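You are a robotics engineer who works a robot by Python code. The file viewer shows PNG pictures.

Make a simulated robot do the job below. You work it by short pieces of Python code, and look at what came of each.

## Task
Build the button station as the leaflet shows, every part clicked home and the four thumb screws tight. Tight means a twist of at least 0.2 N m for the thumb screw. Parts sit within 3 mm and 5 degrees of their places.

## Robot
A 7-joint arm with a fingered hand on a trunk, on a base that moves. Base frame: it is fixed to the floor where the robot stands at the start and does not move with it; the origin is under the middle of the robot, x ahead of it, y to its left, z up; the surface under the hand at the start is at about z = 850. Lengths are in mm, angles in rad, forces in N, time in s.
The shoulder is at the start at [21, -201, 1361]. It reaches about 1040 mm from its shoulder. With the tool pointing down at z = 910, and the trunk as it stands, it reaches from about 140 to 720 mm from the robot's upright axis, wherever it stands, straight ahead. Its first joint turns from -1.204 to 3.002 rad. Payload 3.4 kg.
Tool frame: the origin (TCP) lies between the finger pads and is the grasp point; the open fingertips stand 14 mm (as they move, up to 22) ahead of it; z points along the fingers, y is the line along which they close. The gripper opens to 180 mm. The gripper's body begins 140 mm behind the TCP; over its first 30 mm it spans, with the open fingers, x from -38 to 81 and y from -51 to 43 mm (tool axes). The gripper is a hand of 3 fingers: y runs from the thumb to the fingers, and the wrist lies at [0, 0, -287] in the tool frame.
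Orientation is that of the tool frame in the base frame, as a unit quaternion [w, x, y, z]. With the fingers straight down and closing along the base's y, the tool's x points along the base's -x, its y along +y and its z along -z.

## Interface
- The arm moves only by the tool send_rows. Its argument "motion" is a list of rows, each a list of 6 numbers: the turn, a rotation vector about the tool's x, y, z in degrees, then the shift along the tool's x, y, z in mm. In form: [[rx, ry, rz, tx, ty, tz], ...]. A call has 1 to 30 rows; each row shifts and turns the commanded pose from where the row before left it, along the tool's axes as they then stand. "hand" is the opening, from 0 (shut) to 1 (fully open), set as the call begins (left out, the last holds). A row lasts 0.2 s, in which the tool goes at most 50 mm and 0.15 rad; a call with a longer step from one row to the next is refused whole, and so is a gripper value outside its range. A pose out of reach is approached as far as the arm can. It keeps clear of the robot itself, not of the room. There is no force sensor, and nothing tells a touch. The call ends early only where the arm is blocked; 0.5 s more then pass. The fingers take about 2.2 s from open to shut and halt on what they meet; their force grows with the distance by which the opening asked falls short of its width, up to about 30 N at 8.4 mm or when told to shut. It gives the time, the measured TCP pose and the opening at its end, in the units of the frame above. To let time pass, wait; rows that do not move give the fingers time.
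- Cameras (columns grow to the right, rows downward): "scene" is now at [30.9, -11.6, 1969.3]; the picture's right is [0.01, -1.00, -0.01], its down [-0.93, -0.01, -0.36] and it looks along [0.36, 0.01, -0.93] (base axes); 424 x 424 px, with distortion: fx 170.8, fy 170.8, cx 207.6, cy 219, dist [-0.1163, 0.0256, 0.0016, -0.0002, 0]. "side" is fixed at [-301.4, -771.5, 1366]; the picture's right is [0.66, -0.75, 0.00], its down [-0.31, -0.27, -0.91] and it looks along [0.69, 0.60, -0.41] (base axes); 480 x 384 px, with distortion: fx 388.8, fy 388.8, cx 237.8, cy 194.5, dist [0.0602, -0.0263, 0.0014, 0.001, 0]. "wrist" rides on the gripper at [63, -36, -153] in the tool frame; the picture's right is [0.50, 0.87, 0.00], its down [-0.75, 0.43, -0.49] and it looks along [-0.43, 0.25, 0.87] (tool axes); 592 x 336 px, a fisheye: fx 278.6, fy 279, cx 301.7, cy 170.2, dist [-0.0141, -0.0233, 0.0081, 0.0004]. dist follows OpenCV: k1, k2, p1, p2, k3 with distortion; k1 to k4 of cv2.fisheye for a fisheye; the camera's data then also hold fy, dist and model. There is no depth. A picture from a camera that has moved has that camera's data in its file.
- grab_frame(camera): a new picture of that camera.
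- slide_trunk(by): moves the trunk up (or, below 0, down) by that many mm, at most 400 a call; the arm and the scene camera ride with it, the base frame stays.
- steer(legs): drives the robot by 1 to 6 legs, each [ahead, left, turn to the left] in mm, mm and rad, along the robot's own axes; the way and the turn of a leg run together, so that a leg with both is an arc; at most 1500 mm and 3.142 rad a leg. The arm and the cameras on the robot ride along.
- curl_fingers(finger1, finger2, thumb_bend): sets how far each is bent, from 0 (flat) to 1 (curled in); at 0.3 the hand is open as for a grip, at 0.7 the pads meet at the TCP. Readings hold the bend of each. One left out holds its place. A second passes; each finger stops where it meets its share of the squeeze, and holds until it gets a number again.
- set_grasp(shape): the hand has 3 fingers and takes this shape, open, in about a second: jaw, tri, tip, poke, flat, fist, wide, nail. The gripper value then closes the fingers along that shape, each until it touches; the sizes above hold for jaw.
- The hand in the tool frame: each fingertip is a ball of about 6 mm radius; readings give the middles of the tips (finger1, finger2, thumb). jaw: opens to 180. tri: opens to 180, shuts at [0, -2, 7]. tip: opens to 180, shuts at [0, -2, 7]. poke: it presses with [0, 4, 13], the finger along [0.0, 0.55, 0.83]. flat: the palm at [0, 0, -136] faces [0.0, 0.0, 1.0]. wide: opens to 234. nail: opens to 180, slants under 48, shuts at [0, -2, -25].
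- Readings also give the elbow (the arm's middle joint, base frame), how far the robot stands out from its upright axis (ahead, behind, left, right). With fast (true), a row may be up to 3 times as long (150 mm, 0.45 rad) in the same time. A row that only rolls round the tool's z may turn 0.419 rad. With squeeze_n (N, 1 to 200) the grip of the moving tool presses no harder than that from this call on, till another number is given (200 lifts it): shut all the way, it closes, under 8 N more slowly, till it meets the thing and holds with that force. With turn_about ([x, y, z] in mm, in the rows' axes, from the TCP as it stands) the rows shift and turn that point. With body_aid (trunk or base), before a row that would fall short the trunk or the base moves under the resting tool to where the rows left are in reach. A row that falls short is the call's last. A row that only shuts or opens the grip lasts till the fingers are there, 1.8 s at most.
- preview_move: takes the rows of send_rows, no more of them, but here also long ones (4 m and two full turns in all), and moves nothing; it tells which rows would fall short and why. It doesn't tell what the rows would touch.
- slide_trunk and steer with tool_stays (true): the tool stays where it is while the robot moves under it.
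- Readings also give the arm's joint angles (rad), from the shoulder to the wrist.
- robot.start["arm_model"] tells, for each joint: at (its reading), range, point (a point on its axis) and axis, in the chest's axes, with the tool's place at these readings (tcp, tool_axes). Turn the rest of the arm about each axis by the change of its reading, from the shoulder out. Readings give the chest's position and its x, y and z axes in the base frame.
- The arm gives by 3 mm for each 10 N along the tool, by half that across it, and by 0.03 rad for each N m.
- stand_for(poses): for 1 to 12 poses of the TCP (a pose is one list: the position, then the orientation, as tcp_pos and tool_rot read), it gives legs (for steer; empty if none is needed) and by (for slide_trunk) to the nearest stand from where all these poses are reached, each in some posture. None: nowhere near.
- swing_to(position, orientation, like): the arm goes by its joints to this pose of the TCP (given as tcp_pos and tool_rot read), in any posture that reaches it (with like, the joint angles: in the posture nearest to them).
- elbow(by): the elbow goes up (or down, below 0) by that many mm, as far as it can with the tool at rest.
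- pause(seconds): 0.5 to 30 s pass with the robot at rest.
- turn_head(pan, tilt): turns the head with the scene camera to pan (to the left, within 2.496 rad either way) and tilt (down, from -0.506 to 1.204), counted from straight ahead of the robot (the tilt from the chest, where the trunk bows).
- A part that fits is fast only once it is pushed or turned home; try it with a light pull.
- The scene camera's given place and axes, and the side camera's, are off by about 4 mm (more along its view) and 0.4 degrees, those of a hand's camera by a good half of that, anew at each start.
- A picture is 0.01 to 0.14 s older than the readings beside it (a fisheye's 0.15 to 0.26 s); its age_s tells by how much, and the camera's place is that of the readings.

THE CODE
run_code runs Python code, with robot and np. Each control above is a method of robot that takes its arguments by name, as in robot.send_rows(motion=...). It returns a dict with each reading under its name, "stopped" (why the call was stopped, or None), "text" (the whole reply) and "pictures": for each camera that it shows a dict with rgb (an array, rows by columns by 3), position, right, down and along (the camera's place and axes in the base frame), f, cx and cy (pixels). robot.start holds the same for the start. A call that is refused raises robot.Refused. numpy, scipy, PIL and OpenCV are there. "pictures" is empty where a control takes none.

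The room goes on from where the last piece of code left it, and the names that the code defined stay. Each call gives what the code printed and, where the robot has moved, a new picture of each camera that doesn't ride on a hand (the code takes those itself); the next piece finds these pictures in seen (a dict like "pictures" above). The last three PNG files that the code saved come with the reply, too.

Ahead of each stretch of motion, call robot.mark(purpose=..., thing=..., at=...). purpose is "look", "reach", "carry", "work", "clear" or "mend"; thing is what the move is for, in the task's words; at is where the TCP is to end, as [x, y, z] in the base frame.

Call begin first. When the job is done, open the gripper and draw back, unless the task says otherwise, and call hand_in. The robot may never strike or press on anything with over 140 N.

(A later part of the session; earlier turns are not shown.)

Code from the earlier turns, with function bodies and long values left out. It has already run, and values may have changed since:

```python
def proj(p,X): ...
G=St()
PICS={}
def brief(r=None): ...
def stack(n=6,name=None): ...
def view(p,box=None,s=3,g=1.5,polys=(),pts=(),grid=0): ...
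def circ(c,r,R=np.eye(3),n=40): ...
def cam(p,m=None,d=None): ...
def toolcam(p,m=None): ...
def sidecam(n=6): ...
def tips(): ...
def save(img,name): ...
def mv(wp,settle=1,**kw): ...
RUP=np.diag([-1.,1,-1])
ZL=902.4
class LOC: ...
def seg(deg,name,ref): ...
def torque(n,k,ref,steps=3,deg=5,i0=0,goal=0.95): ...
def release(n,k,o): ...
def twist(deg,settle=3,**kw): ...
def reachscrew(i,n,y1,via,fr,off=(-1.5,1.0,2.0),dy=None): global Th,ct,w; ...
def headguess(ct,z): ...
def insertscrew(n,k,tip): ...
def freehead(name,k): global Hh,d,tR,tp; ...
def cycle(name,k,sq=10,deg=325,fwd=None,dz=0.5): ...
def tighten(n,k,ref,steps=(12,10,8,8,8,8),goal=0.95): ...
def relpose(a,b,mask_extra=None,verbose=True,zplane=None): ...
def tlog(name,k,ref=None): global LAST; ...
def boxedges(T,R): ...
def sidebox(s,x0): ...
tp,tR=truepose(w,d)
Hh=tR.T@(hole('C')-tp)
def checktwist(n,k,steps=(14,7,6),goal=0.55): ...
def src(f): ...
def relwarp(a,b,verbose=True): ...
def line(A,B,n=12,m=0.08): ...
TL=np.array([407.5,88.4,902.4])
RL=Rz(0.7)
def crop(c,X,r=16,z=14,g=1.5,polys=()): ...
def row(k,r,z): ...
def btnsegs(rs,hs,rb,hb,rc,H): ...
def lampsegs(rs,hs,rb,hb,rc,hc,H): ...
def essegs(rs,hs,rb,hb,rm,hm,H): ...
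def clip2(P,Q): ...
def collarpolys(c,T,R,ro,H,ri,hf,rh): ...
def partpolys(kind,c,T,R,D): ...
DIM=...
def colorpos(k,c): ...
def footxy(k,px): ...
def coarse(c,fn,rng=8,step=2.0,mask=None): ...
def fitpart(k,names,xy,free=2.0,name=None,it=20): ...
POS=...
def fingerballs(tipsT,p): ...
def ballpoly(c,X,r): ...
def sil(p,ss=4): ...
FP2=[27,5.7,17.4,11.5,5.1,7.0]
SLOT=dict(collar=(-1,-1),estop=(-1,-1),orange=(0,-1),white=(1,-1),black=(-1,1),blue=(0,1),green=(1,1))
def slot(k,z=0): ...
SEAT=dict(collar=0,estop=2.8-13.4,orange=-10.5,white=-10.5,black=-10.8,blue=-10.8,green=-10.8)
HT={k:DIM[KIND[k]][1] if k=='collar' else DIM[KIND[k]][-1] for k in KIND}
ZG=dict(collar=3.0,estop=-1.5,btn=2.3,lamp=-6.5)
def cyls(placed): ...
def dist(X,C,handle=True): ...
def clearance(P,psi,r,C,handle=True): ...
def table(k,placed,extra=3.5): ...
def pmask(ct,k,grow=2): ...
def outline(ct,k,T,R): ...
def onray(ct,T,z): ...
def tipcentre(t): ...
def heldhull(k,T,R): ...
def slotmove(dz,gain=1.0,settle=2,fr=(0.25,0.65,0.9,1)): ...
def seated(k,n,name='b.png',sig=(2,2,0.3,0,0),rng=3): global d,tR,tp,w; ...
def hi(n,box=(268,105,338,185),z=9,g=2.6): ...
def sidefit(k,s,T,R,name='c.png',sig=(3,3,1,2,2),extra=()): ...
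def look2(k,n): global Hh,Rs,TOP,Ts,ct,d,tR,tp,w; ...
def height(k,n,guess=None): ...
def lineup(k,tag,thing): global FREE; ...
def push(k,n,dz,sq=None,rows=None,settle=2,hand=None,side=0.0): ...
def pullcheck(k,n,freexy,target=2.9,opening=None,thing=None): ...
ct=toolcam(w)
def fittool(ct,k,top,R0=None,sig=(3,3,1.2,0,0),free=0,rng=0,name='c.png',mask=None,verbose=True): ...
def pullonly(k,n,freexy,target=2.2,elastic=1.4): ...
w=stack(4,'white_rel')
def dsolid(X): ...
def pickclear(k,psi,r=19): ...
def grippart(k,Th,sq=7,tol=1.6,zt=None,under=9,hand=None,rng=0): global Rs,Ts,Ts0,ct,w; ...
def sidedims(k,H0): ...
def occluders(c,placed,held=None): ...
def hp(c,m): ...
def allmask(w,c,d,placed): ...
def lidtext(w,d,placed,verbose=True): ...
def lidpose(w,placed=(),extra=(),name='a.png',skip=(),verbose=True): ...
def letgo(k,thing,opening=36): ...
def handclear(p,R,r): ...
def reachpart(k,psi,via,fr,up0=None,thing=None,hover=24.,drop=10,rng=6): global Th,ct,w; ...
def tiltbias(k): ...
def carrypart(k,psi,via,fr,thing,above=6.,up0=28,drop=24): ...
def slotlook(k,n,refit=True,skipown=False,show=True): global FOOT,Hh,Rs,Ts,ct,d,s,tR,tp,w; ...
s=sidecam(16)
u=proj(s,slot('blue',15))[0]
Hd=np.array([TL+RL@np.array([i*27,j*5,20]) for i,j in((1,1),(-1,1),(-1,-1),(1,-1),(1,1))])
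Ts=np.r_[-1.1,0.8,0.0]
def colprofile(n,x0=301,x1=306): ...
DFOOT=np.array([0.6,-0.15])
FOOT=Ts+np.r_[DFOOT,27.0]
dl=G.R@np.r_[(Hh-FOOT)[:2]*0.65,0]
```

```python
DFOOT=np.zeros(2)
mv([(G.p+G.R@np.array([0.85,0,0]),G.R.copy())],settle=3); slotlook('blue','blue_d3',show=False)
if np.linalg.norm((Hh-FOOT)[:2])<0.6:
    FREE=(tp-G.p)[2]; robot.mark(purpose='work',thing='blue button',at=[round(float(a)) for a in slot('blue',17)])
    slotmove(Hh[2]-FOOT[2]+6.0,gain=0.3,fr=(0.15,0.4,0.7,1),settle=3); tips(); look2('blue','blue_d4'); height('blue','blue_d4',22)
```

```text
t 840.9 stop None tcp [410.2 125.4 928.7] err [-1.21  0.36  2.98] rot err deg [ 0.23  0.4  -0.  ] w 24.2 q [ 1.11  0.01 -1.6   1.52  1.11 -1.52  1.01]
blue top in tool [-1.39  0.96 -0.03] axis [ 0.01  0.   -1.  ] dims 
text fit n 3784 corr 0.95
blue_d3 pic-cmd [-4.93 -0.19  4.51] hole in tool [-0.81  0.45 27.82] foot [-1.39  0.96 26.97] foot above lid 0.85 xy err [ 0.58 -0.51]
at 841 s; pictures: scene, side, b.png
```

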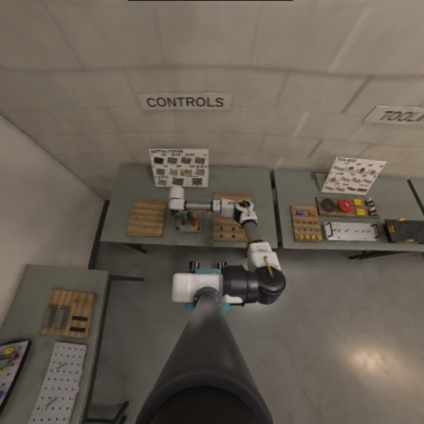

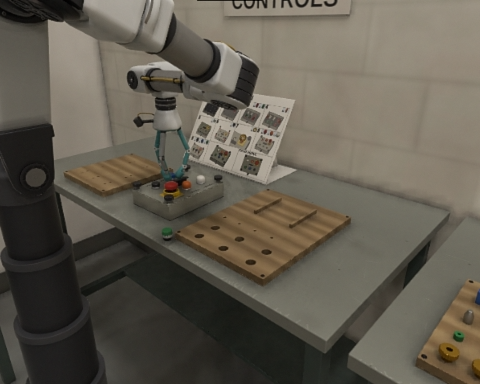

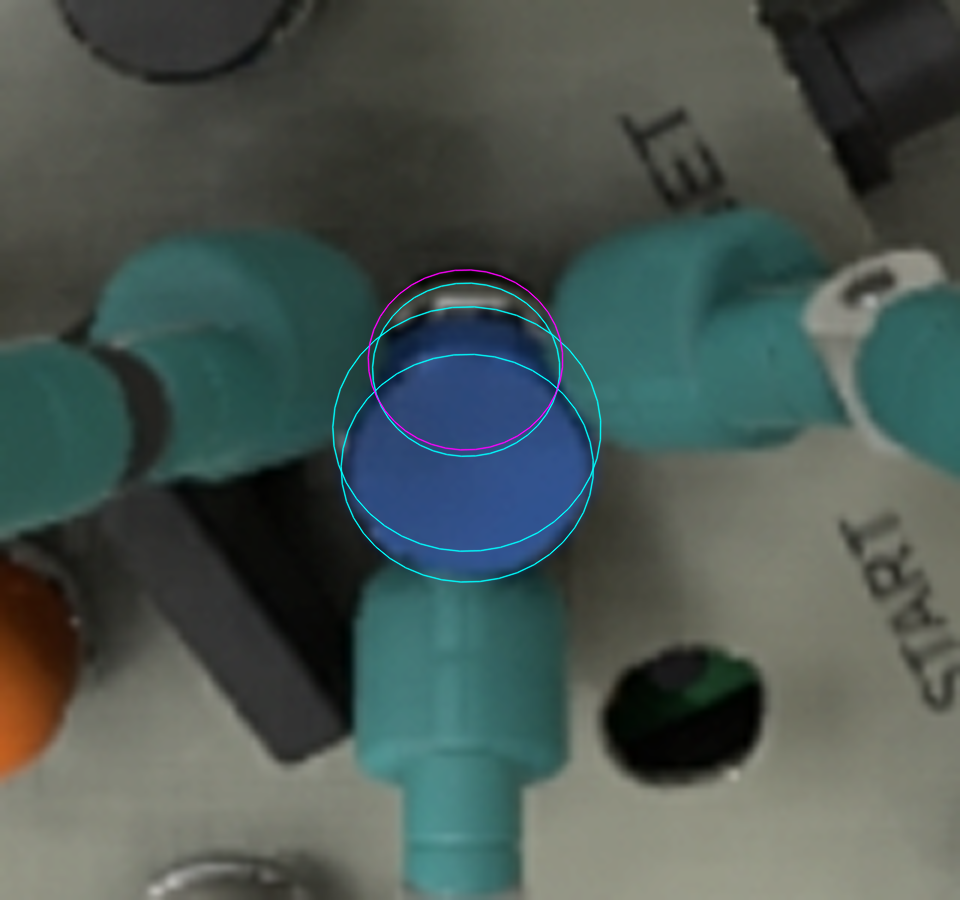

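```python
FREE=(tp-G.p)[2]; robot.mark(purpose='work',thing='blue button',at=[round(float(a)) for a in slot('blue',17)])
slotmove(6.8,gain=1.0,fr=(0.0,0.12,0.35,0.65,1),settle=3); tips(); look2('blue','blue_d4'); height('blue','blue_d4',22); print((tp-G.p).round(2))
```

```text
t 842.6 stop None tcp [408.4 126.2 924. ] err [-2.28  0.92  5.08] rot err deg [ 0.17  0.3  -0.  ] w 24.2 q [ 1.1   0.01 -1.6   1.52  1.11 -1.51  1.01]
t 842.6 w 24.2 tips [[13.9, 8.8, 6.1], [-15.1, 8.0, 5.7], [-0.7, -15.7, 5.8]]
blue_d4 give 2.39 lid in tool [-1.27  1.1  23.4 ] top in tool [-1.59  1.03 -0.38] top above lid: by size 23.78 by ray 24.28 home would be 16.3 tilt 1.0
blue_d4 top above lid 24.78 sideways 0.19 lid in tool z 23.4
[-5.11 -0.37  6.89]
at 843 s; pictures: scene, side, b.png
```

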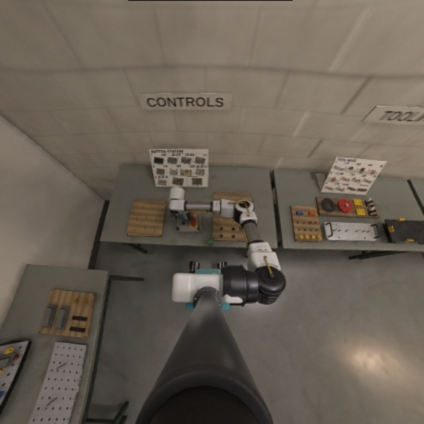

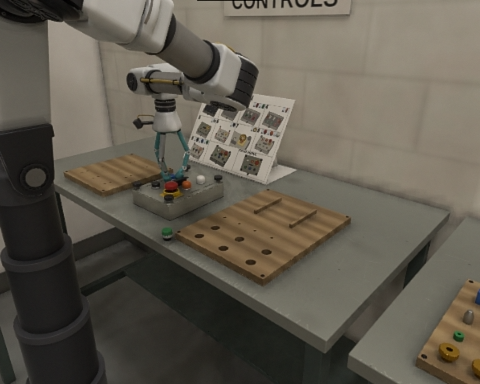

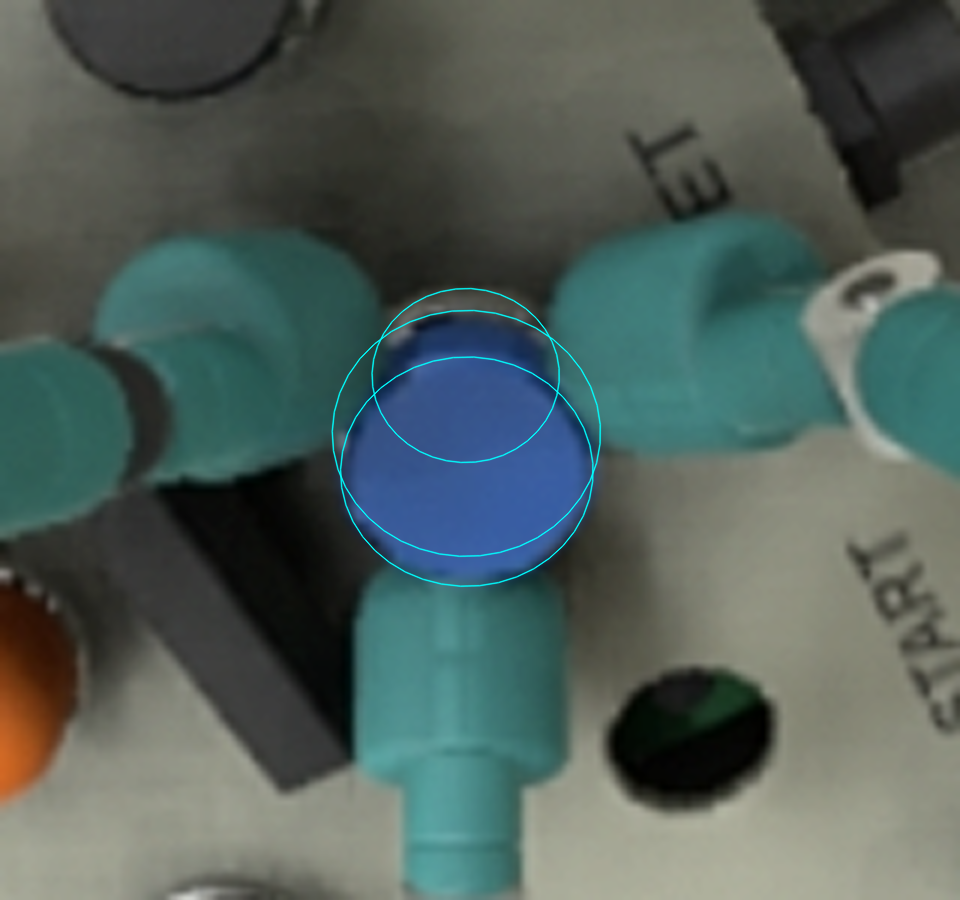

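```python
FREE=4.9; Rs=RUP.copy(); h=push('blue','blue_d5',5.0,sq=16,side=0.5)
```

```text
t 843.7 stop None tcp [408.5 127.2 921.2] err [-2.13  1.76  7.28] rot err deg [ 0.17  0.3  -0.  ] w 24.6 q [ 1.1   0.01 -1.6   1.51  1.1  -1.51  1.  ]
t 843.7 w 24.6 tips [[13.9, 8.8, 6.1], [-15.1, 8.0, 5.7], [-0.7, -15.7, 5.8]]
blue_d5 give 4.43 lid in tool [-1.4   1.   20.84] top in tool [-1.45  0.98 -0.34] top above lid: by size 21.18 by ray 21.24 home would be 16.3 tilt 1.1
blue_d5 top above lid 21.68 sideways -0.03 lid in tool z 20.84
at 844 s; pictures: scene, side, b.png
```

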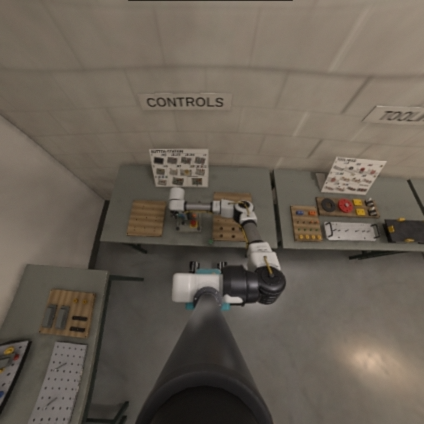

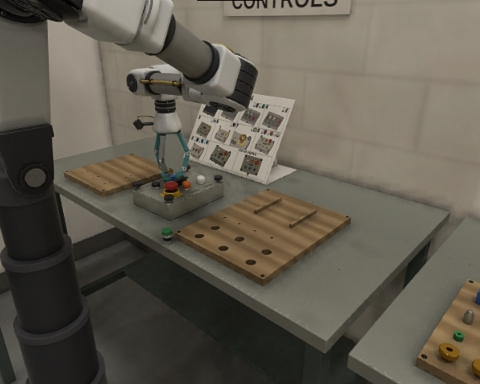

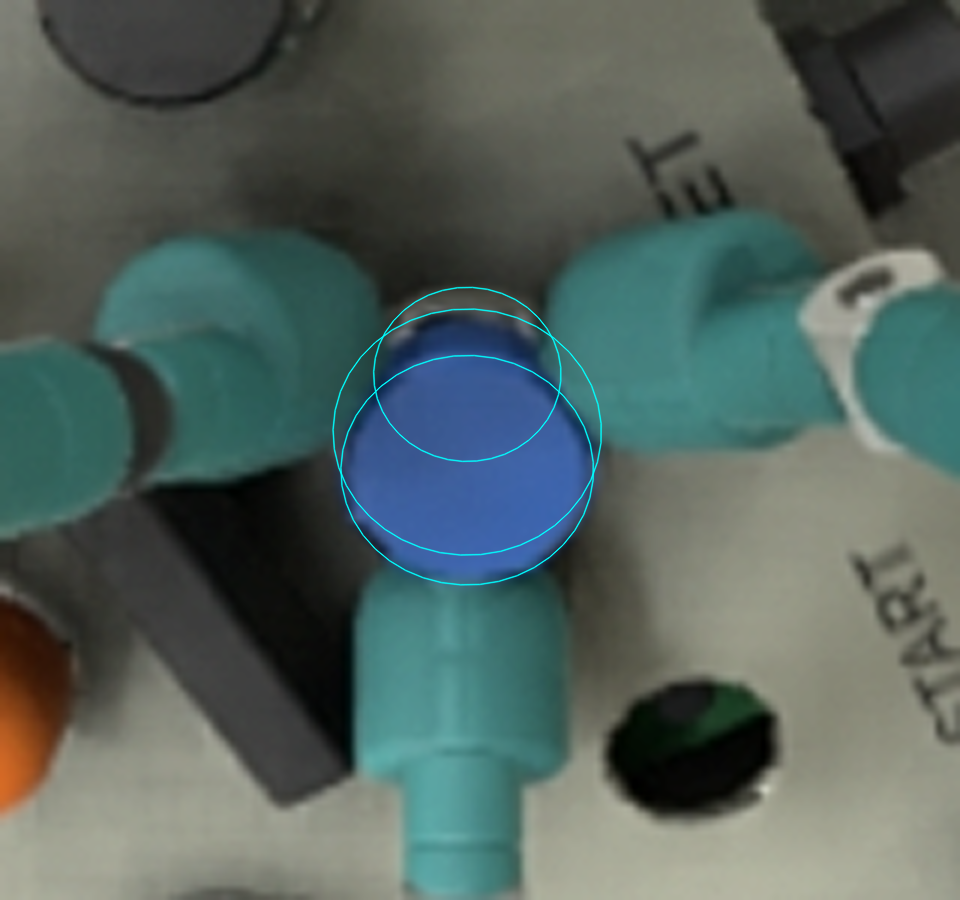

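```python
ims=[]; CS={}
for n,pl in (('B2',[]),('estop_c2',['collar','estop']),('orange_c1',['collar','estop','orange']),('white_c1',['collar','estop','orange','white'])):
    w_=PICS[n]; sv=LOC.off.copy(); LOC.off=np.array([-4.5,-0.3,5.]); d_=lidpose(w_,pl,name=None,verbose=False); LOC.off=sv; c_=cam(w_,None,d_); CS[n]=c_
    ims.append(np.vstack([crop(c_,slot(k),20,9,g=2.4,polys=[circ(slot(k,890-ZL),4.2),(circ(slot(k,898-ZL),4.2),(255,0,255))]) for k in ('black','blue','green')]))
save(np.hstack(ims),'a.png')
```

```text
Traceback (most recent call last):
  File "code364", line 4, in <module>
    ims.append(np.vstack([crop(c_,slot(k),20,9,g=2.4,polys=[circ(slot(k,890-ZL),4.2),(circ(slot(k,898-ZL),4.2),(255,0,255))]) for k in ('black','blue','green')]))
                          ~~~~^^^^^^^^^^^^^^^^^^^^^^^^^^^^^^^^^^^^^^^^^^^^^^^^^^^^^^^^^^^^^^^^^^^^^^^^^^^^^^^^^^^^^^^^^^^^^^^
  File "code291", line 7, in crop
    im=view(c,(x0,y0,x0+2*r,y0+2*r),s=z,g=g,polys=polys); out=np.zeros((2*r*z,2*r*z,3),np.uint8); out[:im.shape[0],:im.shape[1]]=im; return out
                                                                                                  ~~~^^^^^^^^^^^^^^^^^^^^^^^^^^^
ValueError: could not broadcast input array from shape (2844,360,3) into shape (360,360,3)
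at 844 s; pictures: none, as the robot has not moved
```

```python
def crop(c,X,r=16,z=14,g=1.5,polys=()):
    u=proj(c,X)[0]; x0,y0=int(round(u[0]))-r,int(round(u[1]))-r; out=np.zeros((2*r*z,2*r*z,3),np.uint8)
    if x0<-r or y0<-r or x0>c['rgb'].shape[1]-r or y0>c['rgb'].shape[0]-r: return out
    im=view(c,(x0,y0,x0+2*r,y0+2*r),s=z,g=g,polys=polys); out[:im.shape[0],:im.shape[1]]=im; return out
ims=[]; CS={}
for n,pl in (('B2',[]),('estop_c2',['collar','estop']),('orange_c1',['collar','estop','orange']),('white_c1',['collar','estop','orange','white'])):
    w_=PICS[n]; sv=LOC.off.copy(); LOC.off=np.array([-4.5,-0.3,5.]); d_=lidpose(w_,pl,name=None,verbose=False); LOC.off=sv; c_=cam(w_,None,d_); CS[n]=c_
    ims.append(np.vstack([crop(c_,slot(k),20,9,g=2.4,polys=[circ(slot(k,890-ZL),4.2),(circ(slot(k,898-ZL),4.2),(255,0,255))]) for k in ('black','blue','green')]))
save(np.hstack(ims),'a.png')
```

```text
at 844 s; pictures: a.png
```

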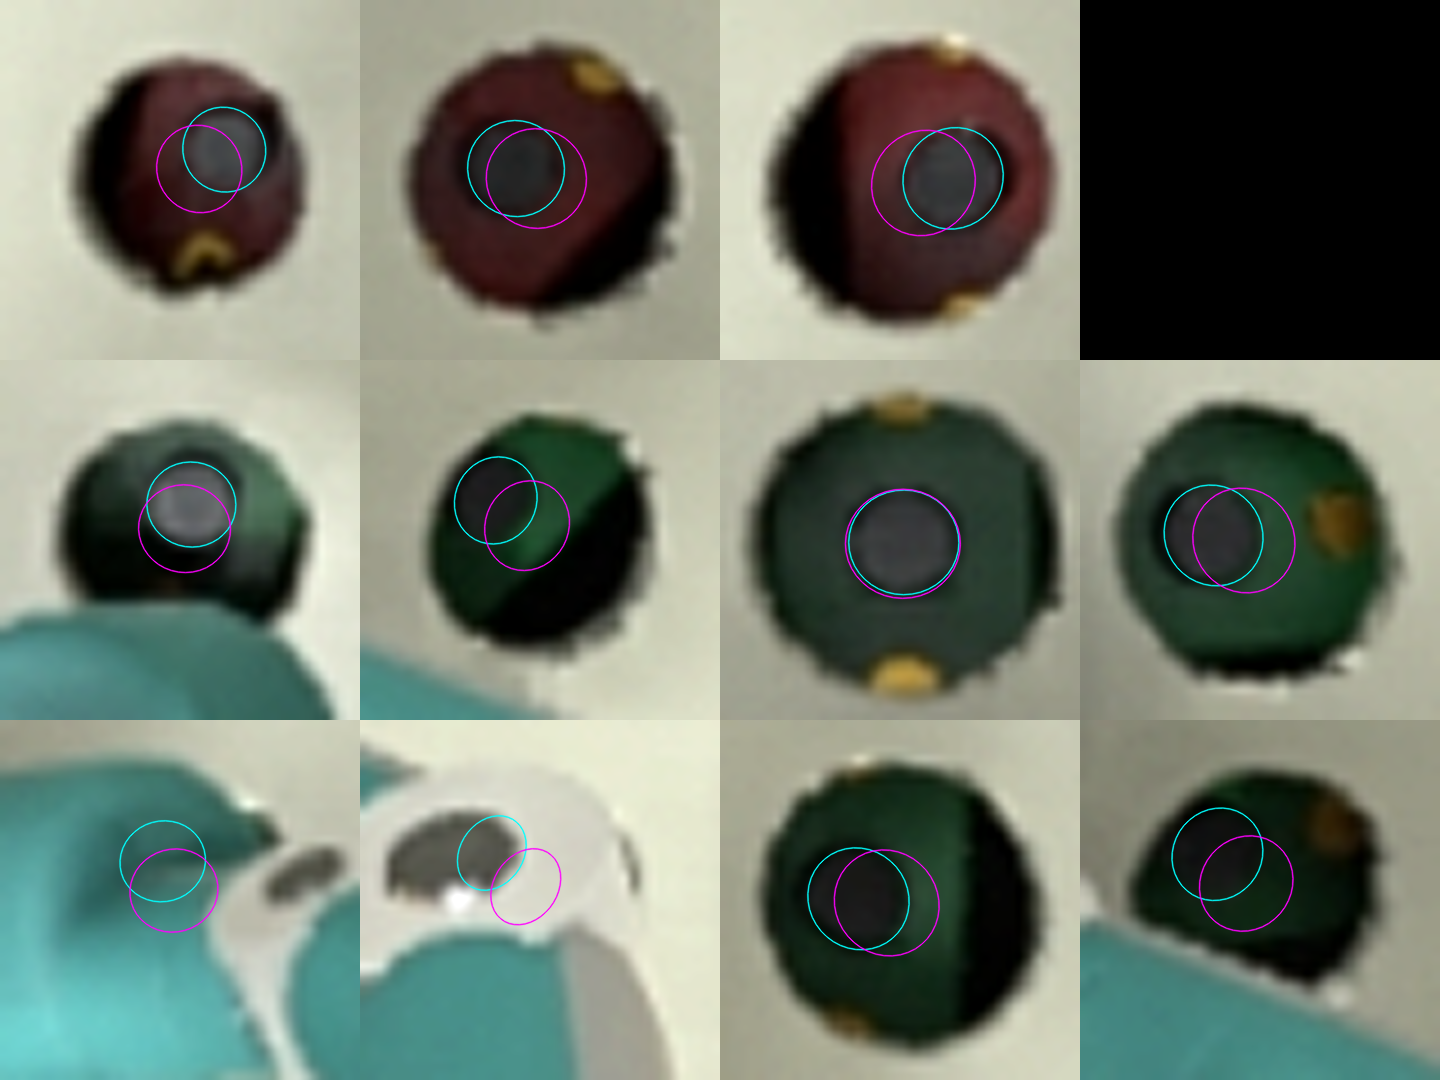

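```python
robot.mark(purpose='mend',thing='blue button',at=[round(float(a)) for a in slot('blue',24)])
Rs=RUP.copy(); push('blue','blue_d6',-4.0,settle=3); print((tp-G.p).round(2))
save(np.hstack([view(PICS[n],(276,108,332,180),s=6,g=2.2) for n in ('blue_d3','blue_d4','blue_d5','blue_d6')]),'a.png')
for n in ('blue_d3','blue_d4','blue_d5','blue_d6'): fittool(toolcam(PICS[n]),'blue',np.r_[-1.4,1.0,0.0],sig=(2,2,0.01,4,4),name=None)
```

```text
t 844.8 stop None tcp [408.4 127.1 921.6] err [-2.23  1.66  3.68] rot err deg [ 0.17  0.3  -0.  ] w 24.1 q [ 1.1   0.01 -1.6   1.51  1.1  -1.51  1.  ]
t 844.8 w 24.1 tips [[13.9, 8.8, 6.1], [-15.1, 8.0, 5.7], [-0.7, -15.7, 5.8]]
blue_d6 give 0.69 lid in tool [-1.41  1.13 21.1 ] top in tool [-1.87  0.91 -0.4 ] top above lid: by size 21.5 by ray 22.1 home would be 16.3 tilt 1.2
blue_d6 top above lid 22.3 sideways 0.23 lid in tool z 21.1
[-5.14 -0.4   5.59]
blue top in tool [-0.92  0.59 -0.  ] axis [ 0.06 -0.04 -1.  ] dims 
blue top in tool [-1.17  0.82 -0.  ] axis [ 0.06 -0.04 -1.  ] dims 
blue top in tool [-0.91  0.76 -0.  ] axis [ 0.07 -0.05 -1.  ] dims 
blue top in tool [-1.28  0.79 -0.  ] axis [ 0.09 -0.03 -1.  ] dims
at 845 s; pictures: scene, side, b.png, a.png
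```

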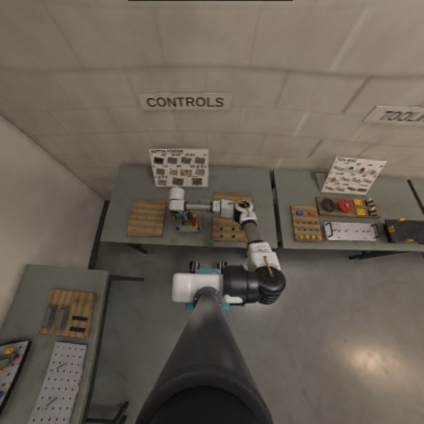

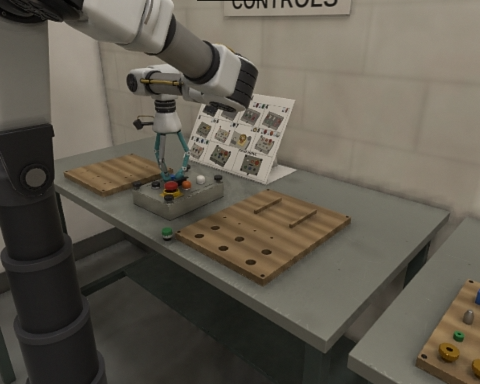

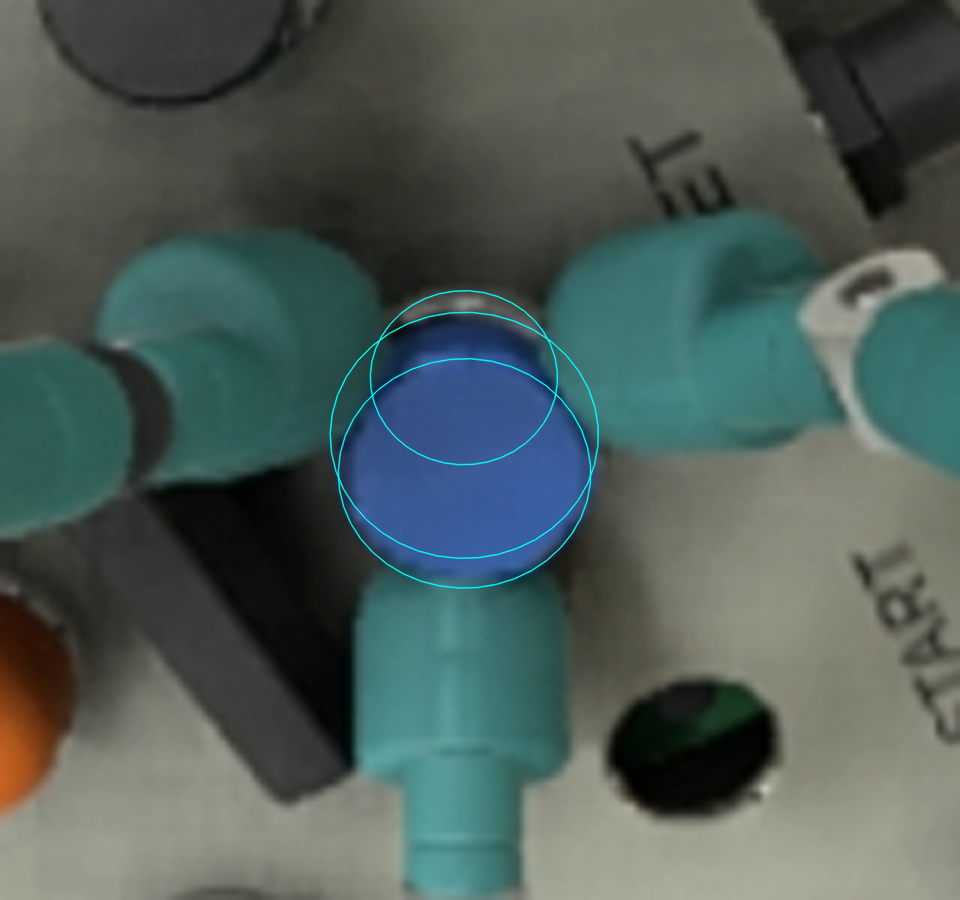

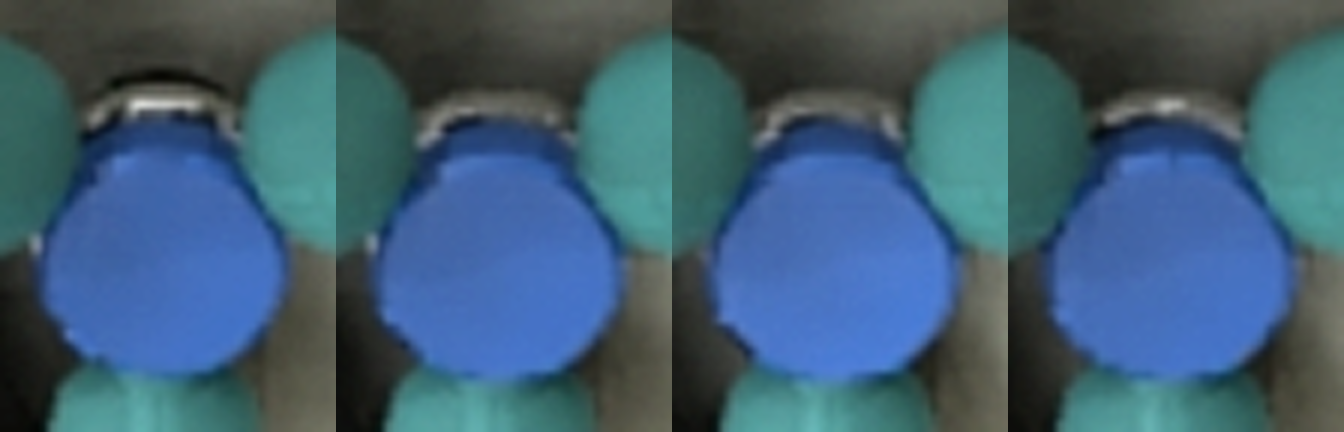

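```python
print(POS,HT,SEAT,DIM,SLOT,ZG,FREE)
brief(); tips()
```

```text
{'collar': (382, -335.5), 'estop': (590.3, -450.4), 'blue': (571, -25), 'green': (232, -67), 'black': (331.5, -409.6), 'orange': (277.8, -505.8), 'white': (212.3, -427)} {'collar': 13, 'estop': 45.4, 'black': 27.8, 'green': 27.0, 'blue': 27.0, 'white': 33.5, 'orange': 33.5} {'collar': 0, 'estop': -10.600000000000001, 'orange': -10.5, 'white': -10.5, 'black': -10.6, 'blue': -10.7, 'green': -10.7} {'collar': [23, 13, 19.5, 2.8, 11.6], 'estop': [10.9, 13.4, 14.1, 32.4, 19, 41.4, 45.4], 'btn': [10.9, 10.7, 14.35, 17.4, 12.85, 27.0], 'lamp': [10.9, 10.5, 14.3, 14.1, 13.2, 23, 33.5], 'btnk': [10.9, 10.6, 14.3, 17.2, 12.7, 27.8]} {'collar': (-1, -1), 'estop': (-1, -1), 'orange': (0, -1), 'white': (1, -1), 'black': (-1, 1), 'blue': (0, 1), 'green': (1, 1)} {'collar': 3.0, 'estop': -1.5, 'btn': 2.2, 'lamp': -3.5, 'btnk': 2.2} 4.9
t 844.8 stop None tcp [408.4 127.1 921.6] err [-2.23  1.66  3.68] rot err deg [ 0.17  0.3  -0.  ] w 24.1 q [ 1.1   0.01 -1.6   1.51  1.1  -1.51  1.  ]
t 844.8 w 24.1 tips [[13.9, 8.8, 6.1], [-15.1, 8.0, 5.7], [-0.7, -15.7, 5.8]]
at 845 s; pictures: none, as the robot has not moved
```

```python
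look2('blue','blue_now')
h=height('blue','blue_now',21.5)
w=stack(6,'blue_now2')
save(view(toolcam(w),(150,20,460,300),s=3,g=1.6),'a.png')
sd=robot.grab_frame(camera='side')['pictures']['side']
from PIL import Image
Image.fromarray(sd['rgb']).resize((1440,1152),Image.LANCZOS).save('c.png')
```

```text
blue_now give 0.71 lid in tool [-1.41  1.13 21.12] top in tool [-1.56  0.75 -0.65] top above lid: by size 21.77 by ray 21.65 home would be 16.3 tilt 2.4
blue_now top above lid 22.57 sideways 0.28 lid in tool z 21.12
at 845 s; pictures: b.png, a.png, c.png
```

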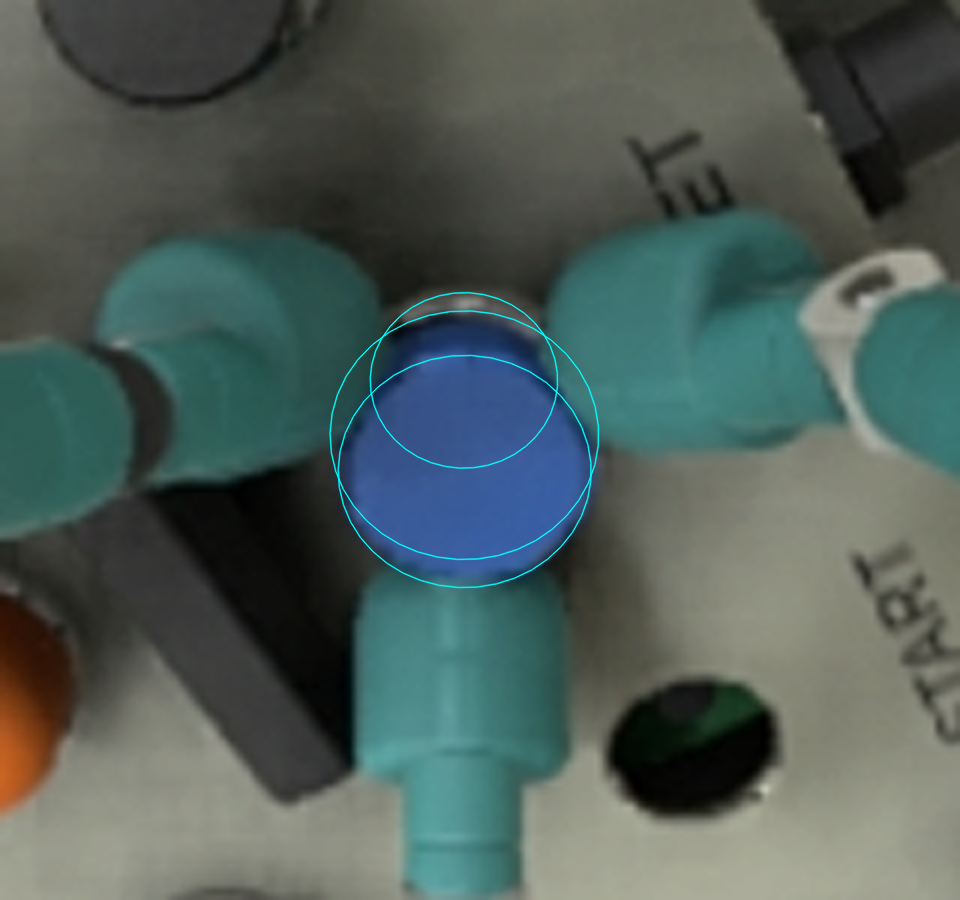

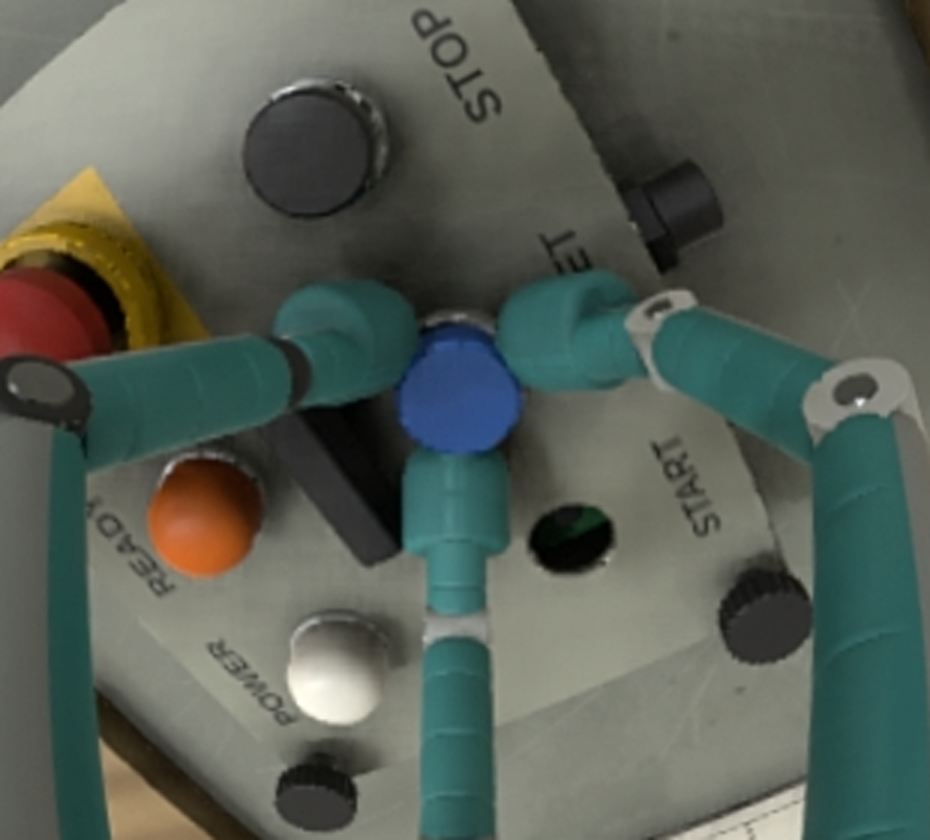

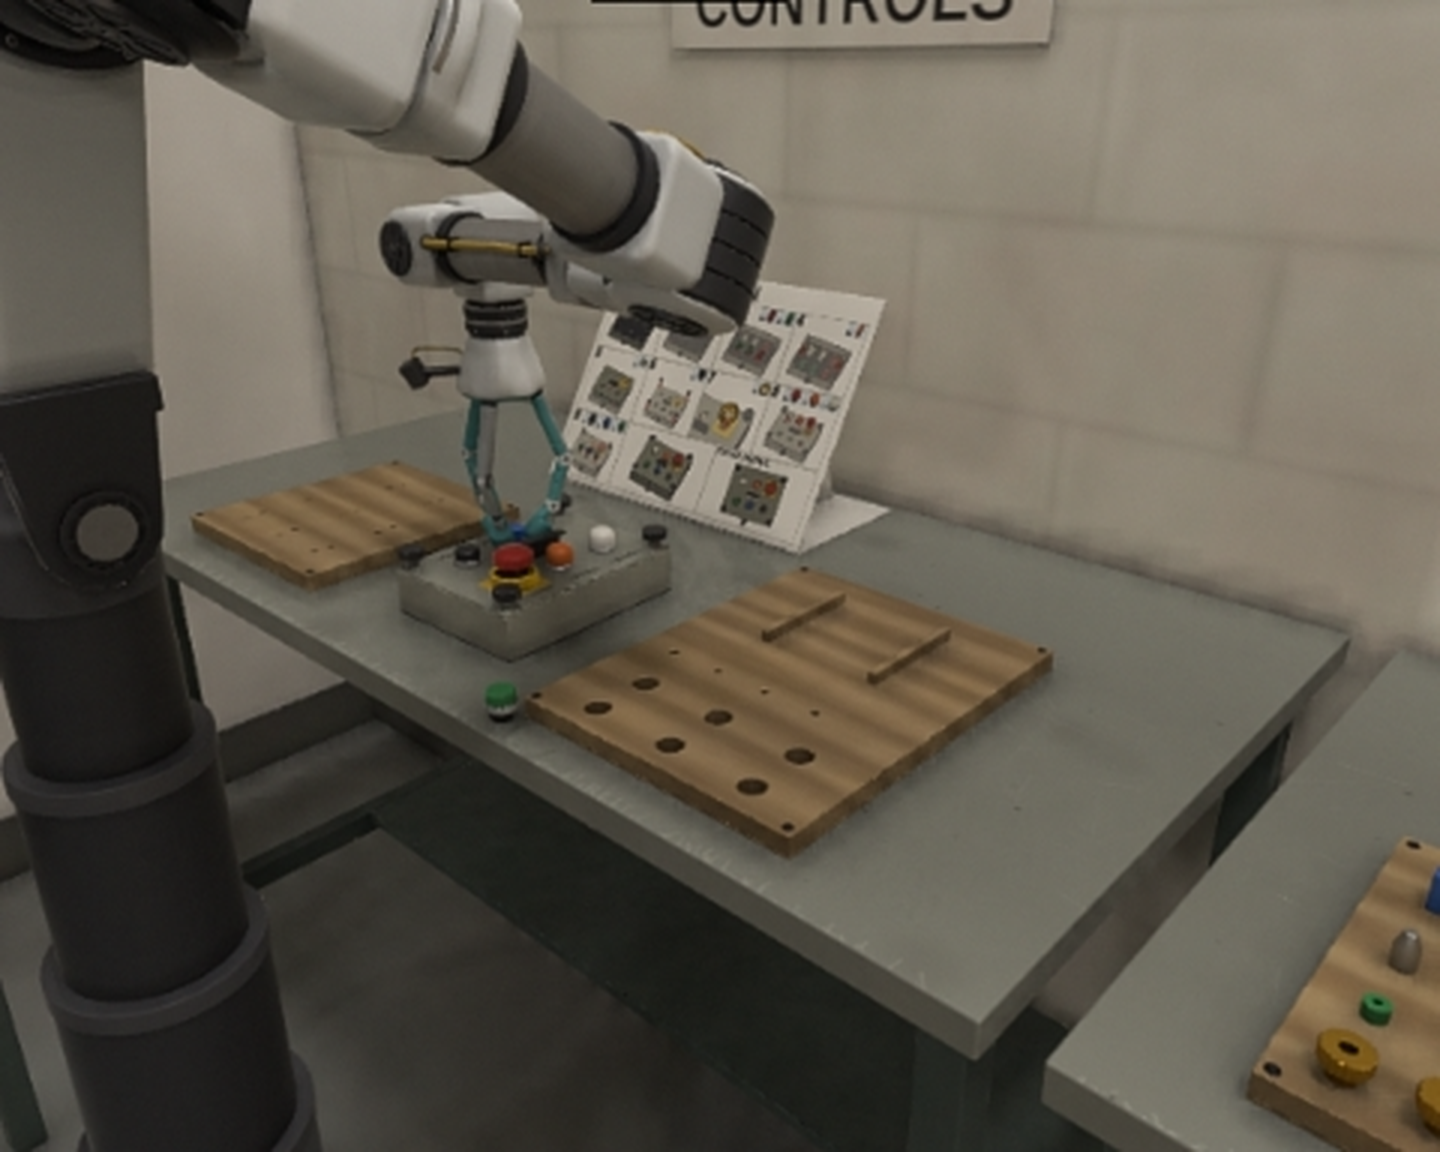

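```python
robot.mark(purpose='work',thing='blue button',at=[round(float(a)) for a in slot('blue',16)])
FREE=5.0
h=push('blue','blue_e1',12.5,sq=18,side=0.5,settle=3)
print((tp-G.p).round(2))
```

```text
t 846.7 stop None tcp [407.6 126.5 916. ] err [-3.15  0.9  10.58] rot err deg [0.33 0.34 0.1 ] w 24.1 q [ 1.09  0.   -1.61  1.49  1.09 -1.5   0.99]
t 846.7 w 24.1 tips [[12.8, 6.7, 6.7], [-15.1, 8.0, 5.7], [-0.7, -15.7, 5.8]]
blue_e1 give 7.0 lid in tool [-1.42  0.61 15.01] top in tool [-0.68  0.33 -1.53] top above lid: by size 16.54 by ray 14.92 home would be 16.3 tilt 3.6
blue_e1 top above lid 16.28 sideways -0.15 lid in tool z 15.01
[-4.88 -0.33 12.  ]
at 847 s; pictures: scene, side, b.png
```

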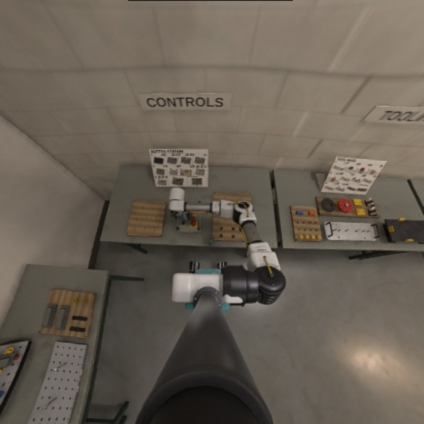

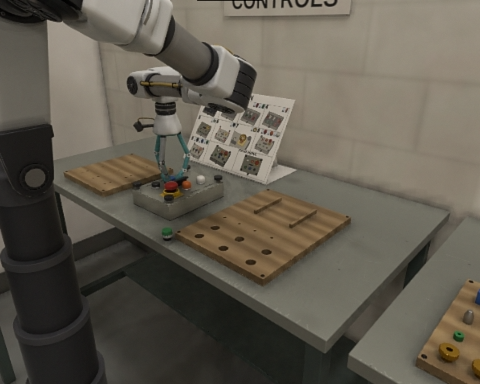

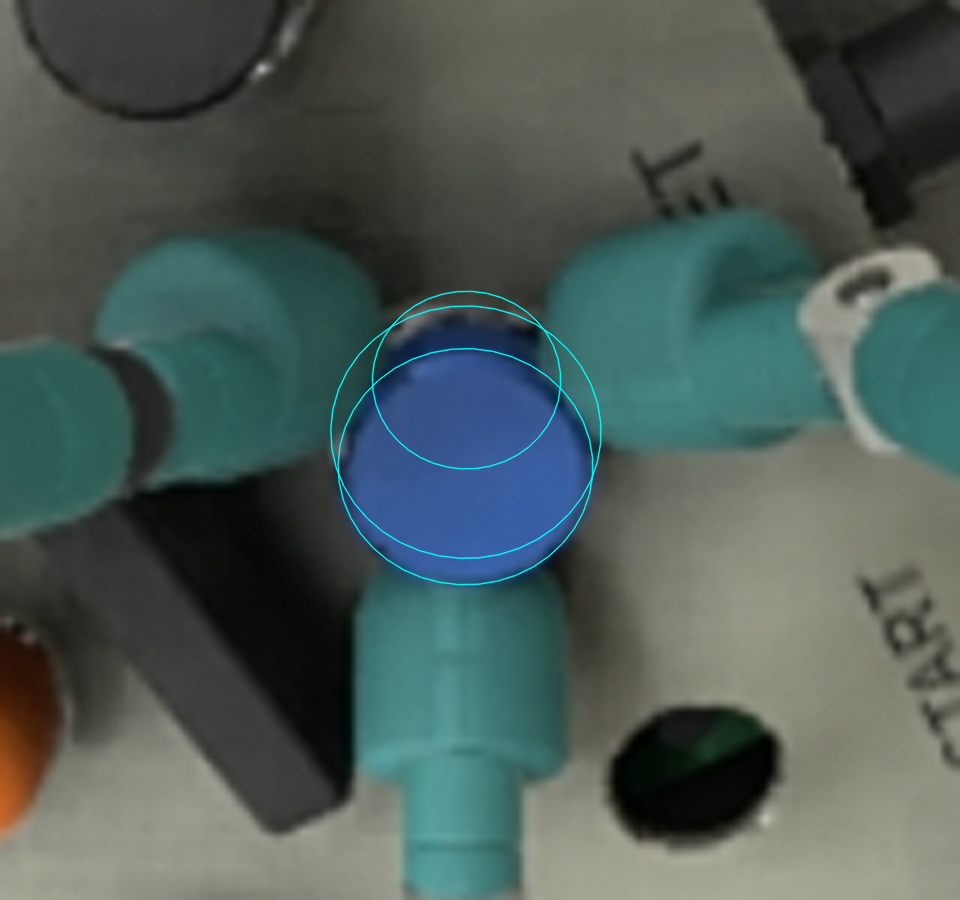

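```python
rows_=[]
for names in (['black_grip','black_c3','black_c4','black_pull'],['blue_grip','blue_d3','blue_d6','blue_e1']):
    rows_.append(np.hstack([np.array(view(toolcam(PICS[n]),(255,100,350,200),s=4,g=1.8)) for n in names]))
save(np.vstack(rows_),'a.png') if not hasattr(rows_[0],'save') else None
```

```text
at 847 s; pictures: a.png
```

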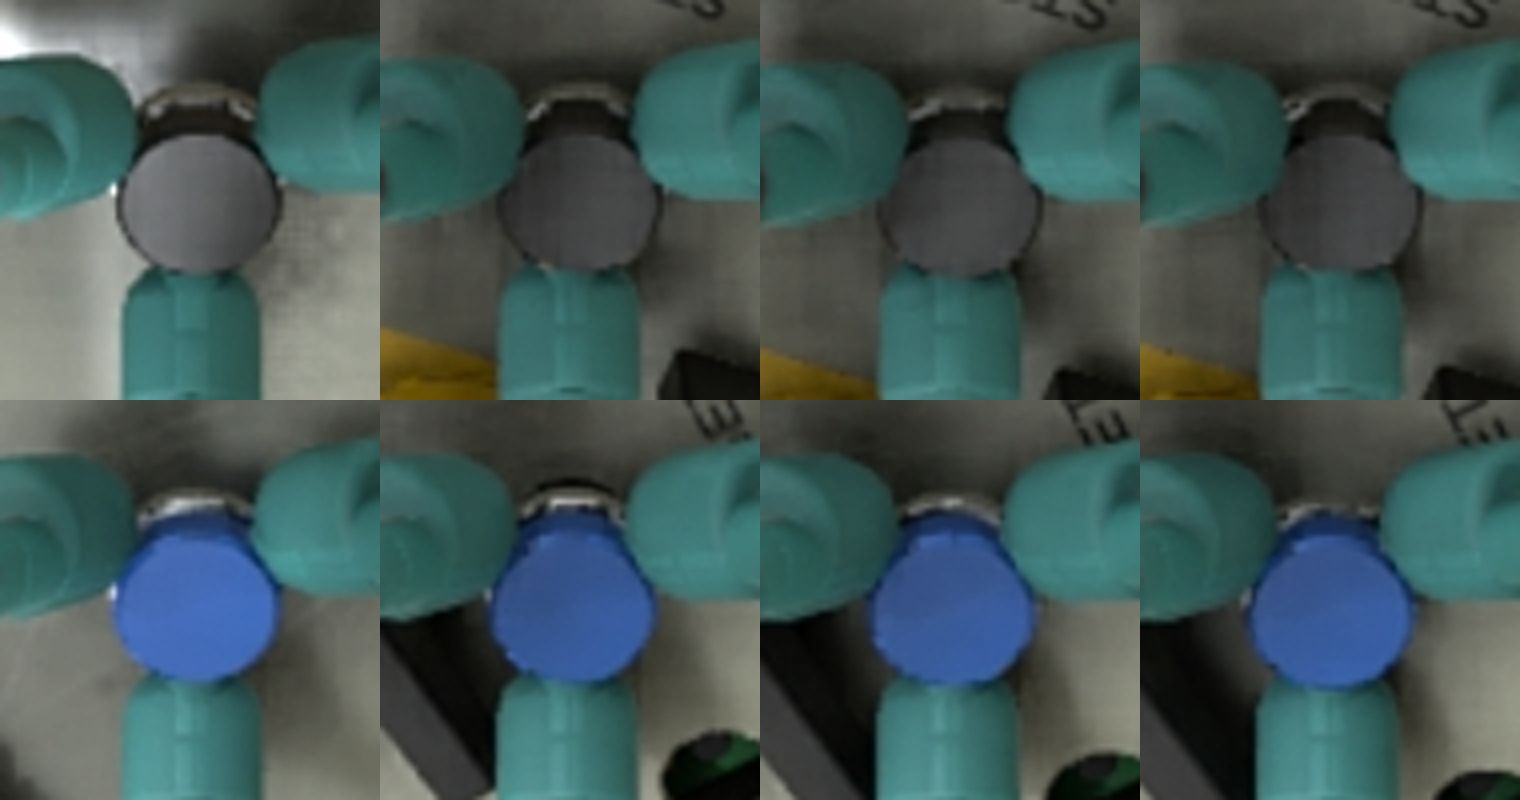

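```python
h=pullonly('blue','blue',np.array([-4.6,0.1]),target=2.6,elastic=0.8)
```

```text
offset now [-4.88 -0.33 12.  ] side shift [-0.17 -0.26  0.  ]
t 848.2 stop None tcp [408.  125.2 916.5] err [-2.59 -0.15  0.88] rot err deg [0.23 0.4  0.16] w 24.9 q [ 1.1   0.01 -1.62  1.51  1.11 -1.5   1.  ]
t 848.2 w 24.9 tips [[13.0, 8.4, 6.0], [-15.1, 8.0, 5.7], [0.1, -14.9, 6.4]]
blue_pull give -2.11 lid in tool [-1.4   1.17 16.1 ] top in tool [-0.14  0.22 -2.39] top above lid: by size 18.49 by ray 15.24 home would be 16.3 tilt 4.7
blue_pull top above lid 16.75 sideways 0.06 lid in tool z 16.1
offset [-5.13 -0.32  2.89]
at 848 s; pictures: scene, side, b.png
```

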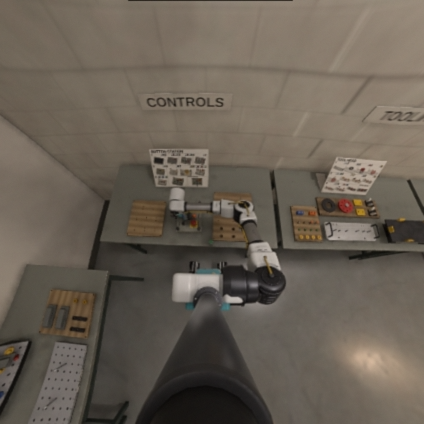

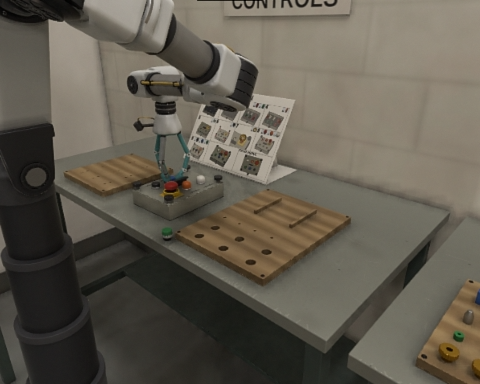

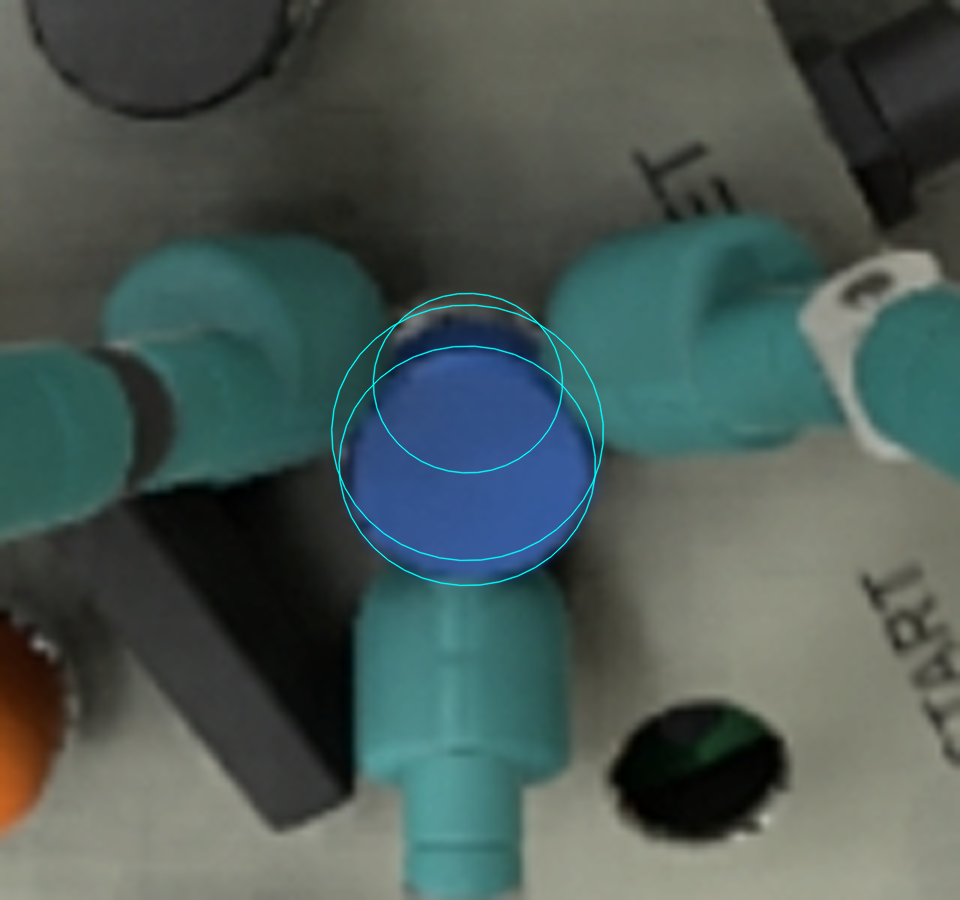

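```python
letgo('blue','blue button',32)
ct=toolcam(PICS['blue_rel']); save(view(ct,(200,60,410,260),s=5,g=1.8),'a.png')
relpose('blue_e1','blue_pull'); relpose('black_pull','black_rel'); relpose('white_pull','white_rel')
```

```text
t 849.4 stop None tcp [406.3 125.1 918.5] err [-4.29 -0.25  2.88] rot err deg [ 0.19  0.55 -0.  ] w 31.2 q [ 1.1   0.01 -1.61  1.51  1.11 -1.5   1.01]
blue_rel top above lid 16.62 sideways -0.18 lid in tool z 17.82
blue_pull -> blue_rel lid 130 [-0.98  0.1   1.89  0.02  0.06 -0.02] sd yaw 0.011
blue_pull -> blue_rel fixed 101 [-1.05  0.09  1.81  0.03  0.   -0.02] sd yaw 0.007
blue_e1 -> blue_pull lid 133 [-0.38 -0.24  1.18 -0.14  0.25 -0.02] sd yaw 0.009
blue_e1 -> blue_pull fixed 104 [-0.44 -0.31  1.1  -0.17  0.2  -0.01] sd yaw 0.006
black_pull -> black_rel lid 74 [-0.71 -0.69  1.41 -0.08  0.1  -0.04] sd yaw 0.018
black_pull -> black_rel fixed 45 [-0.8  -0.8   1.22 -0.04 -0.01 -0.01] sd yaw 0.014
white_pull -> white_rel lid 88 [-1.15 -0.17  1.86  0.17 -0.06  0.07] sd yaw 0.011
white_pull -> white_rel fixed 110 [-1.19 -0.14  1.91  0.07 -0.06  0.07] sd yaw 0.009
at 849 s; pictures: scene, side, a.png
```

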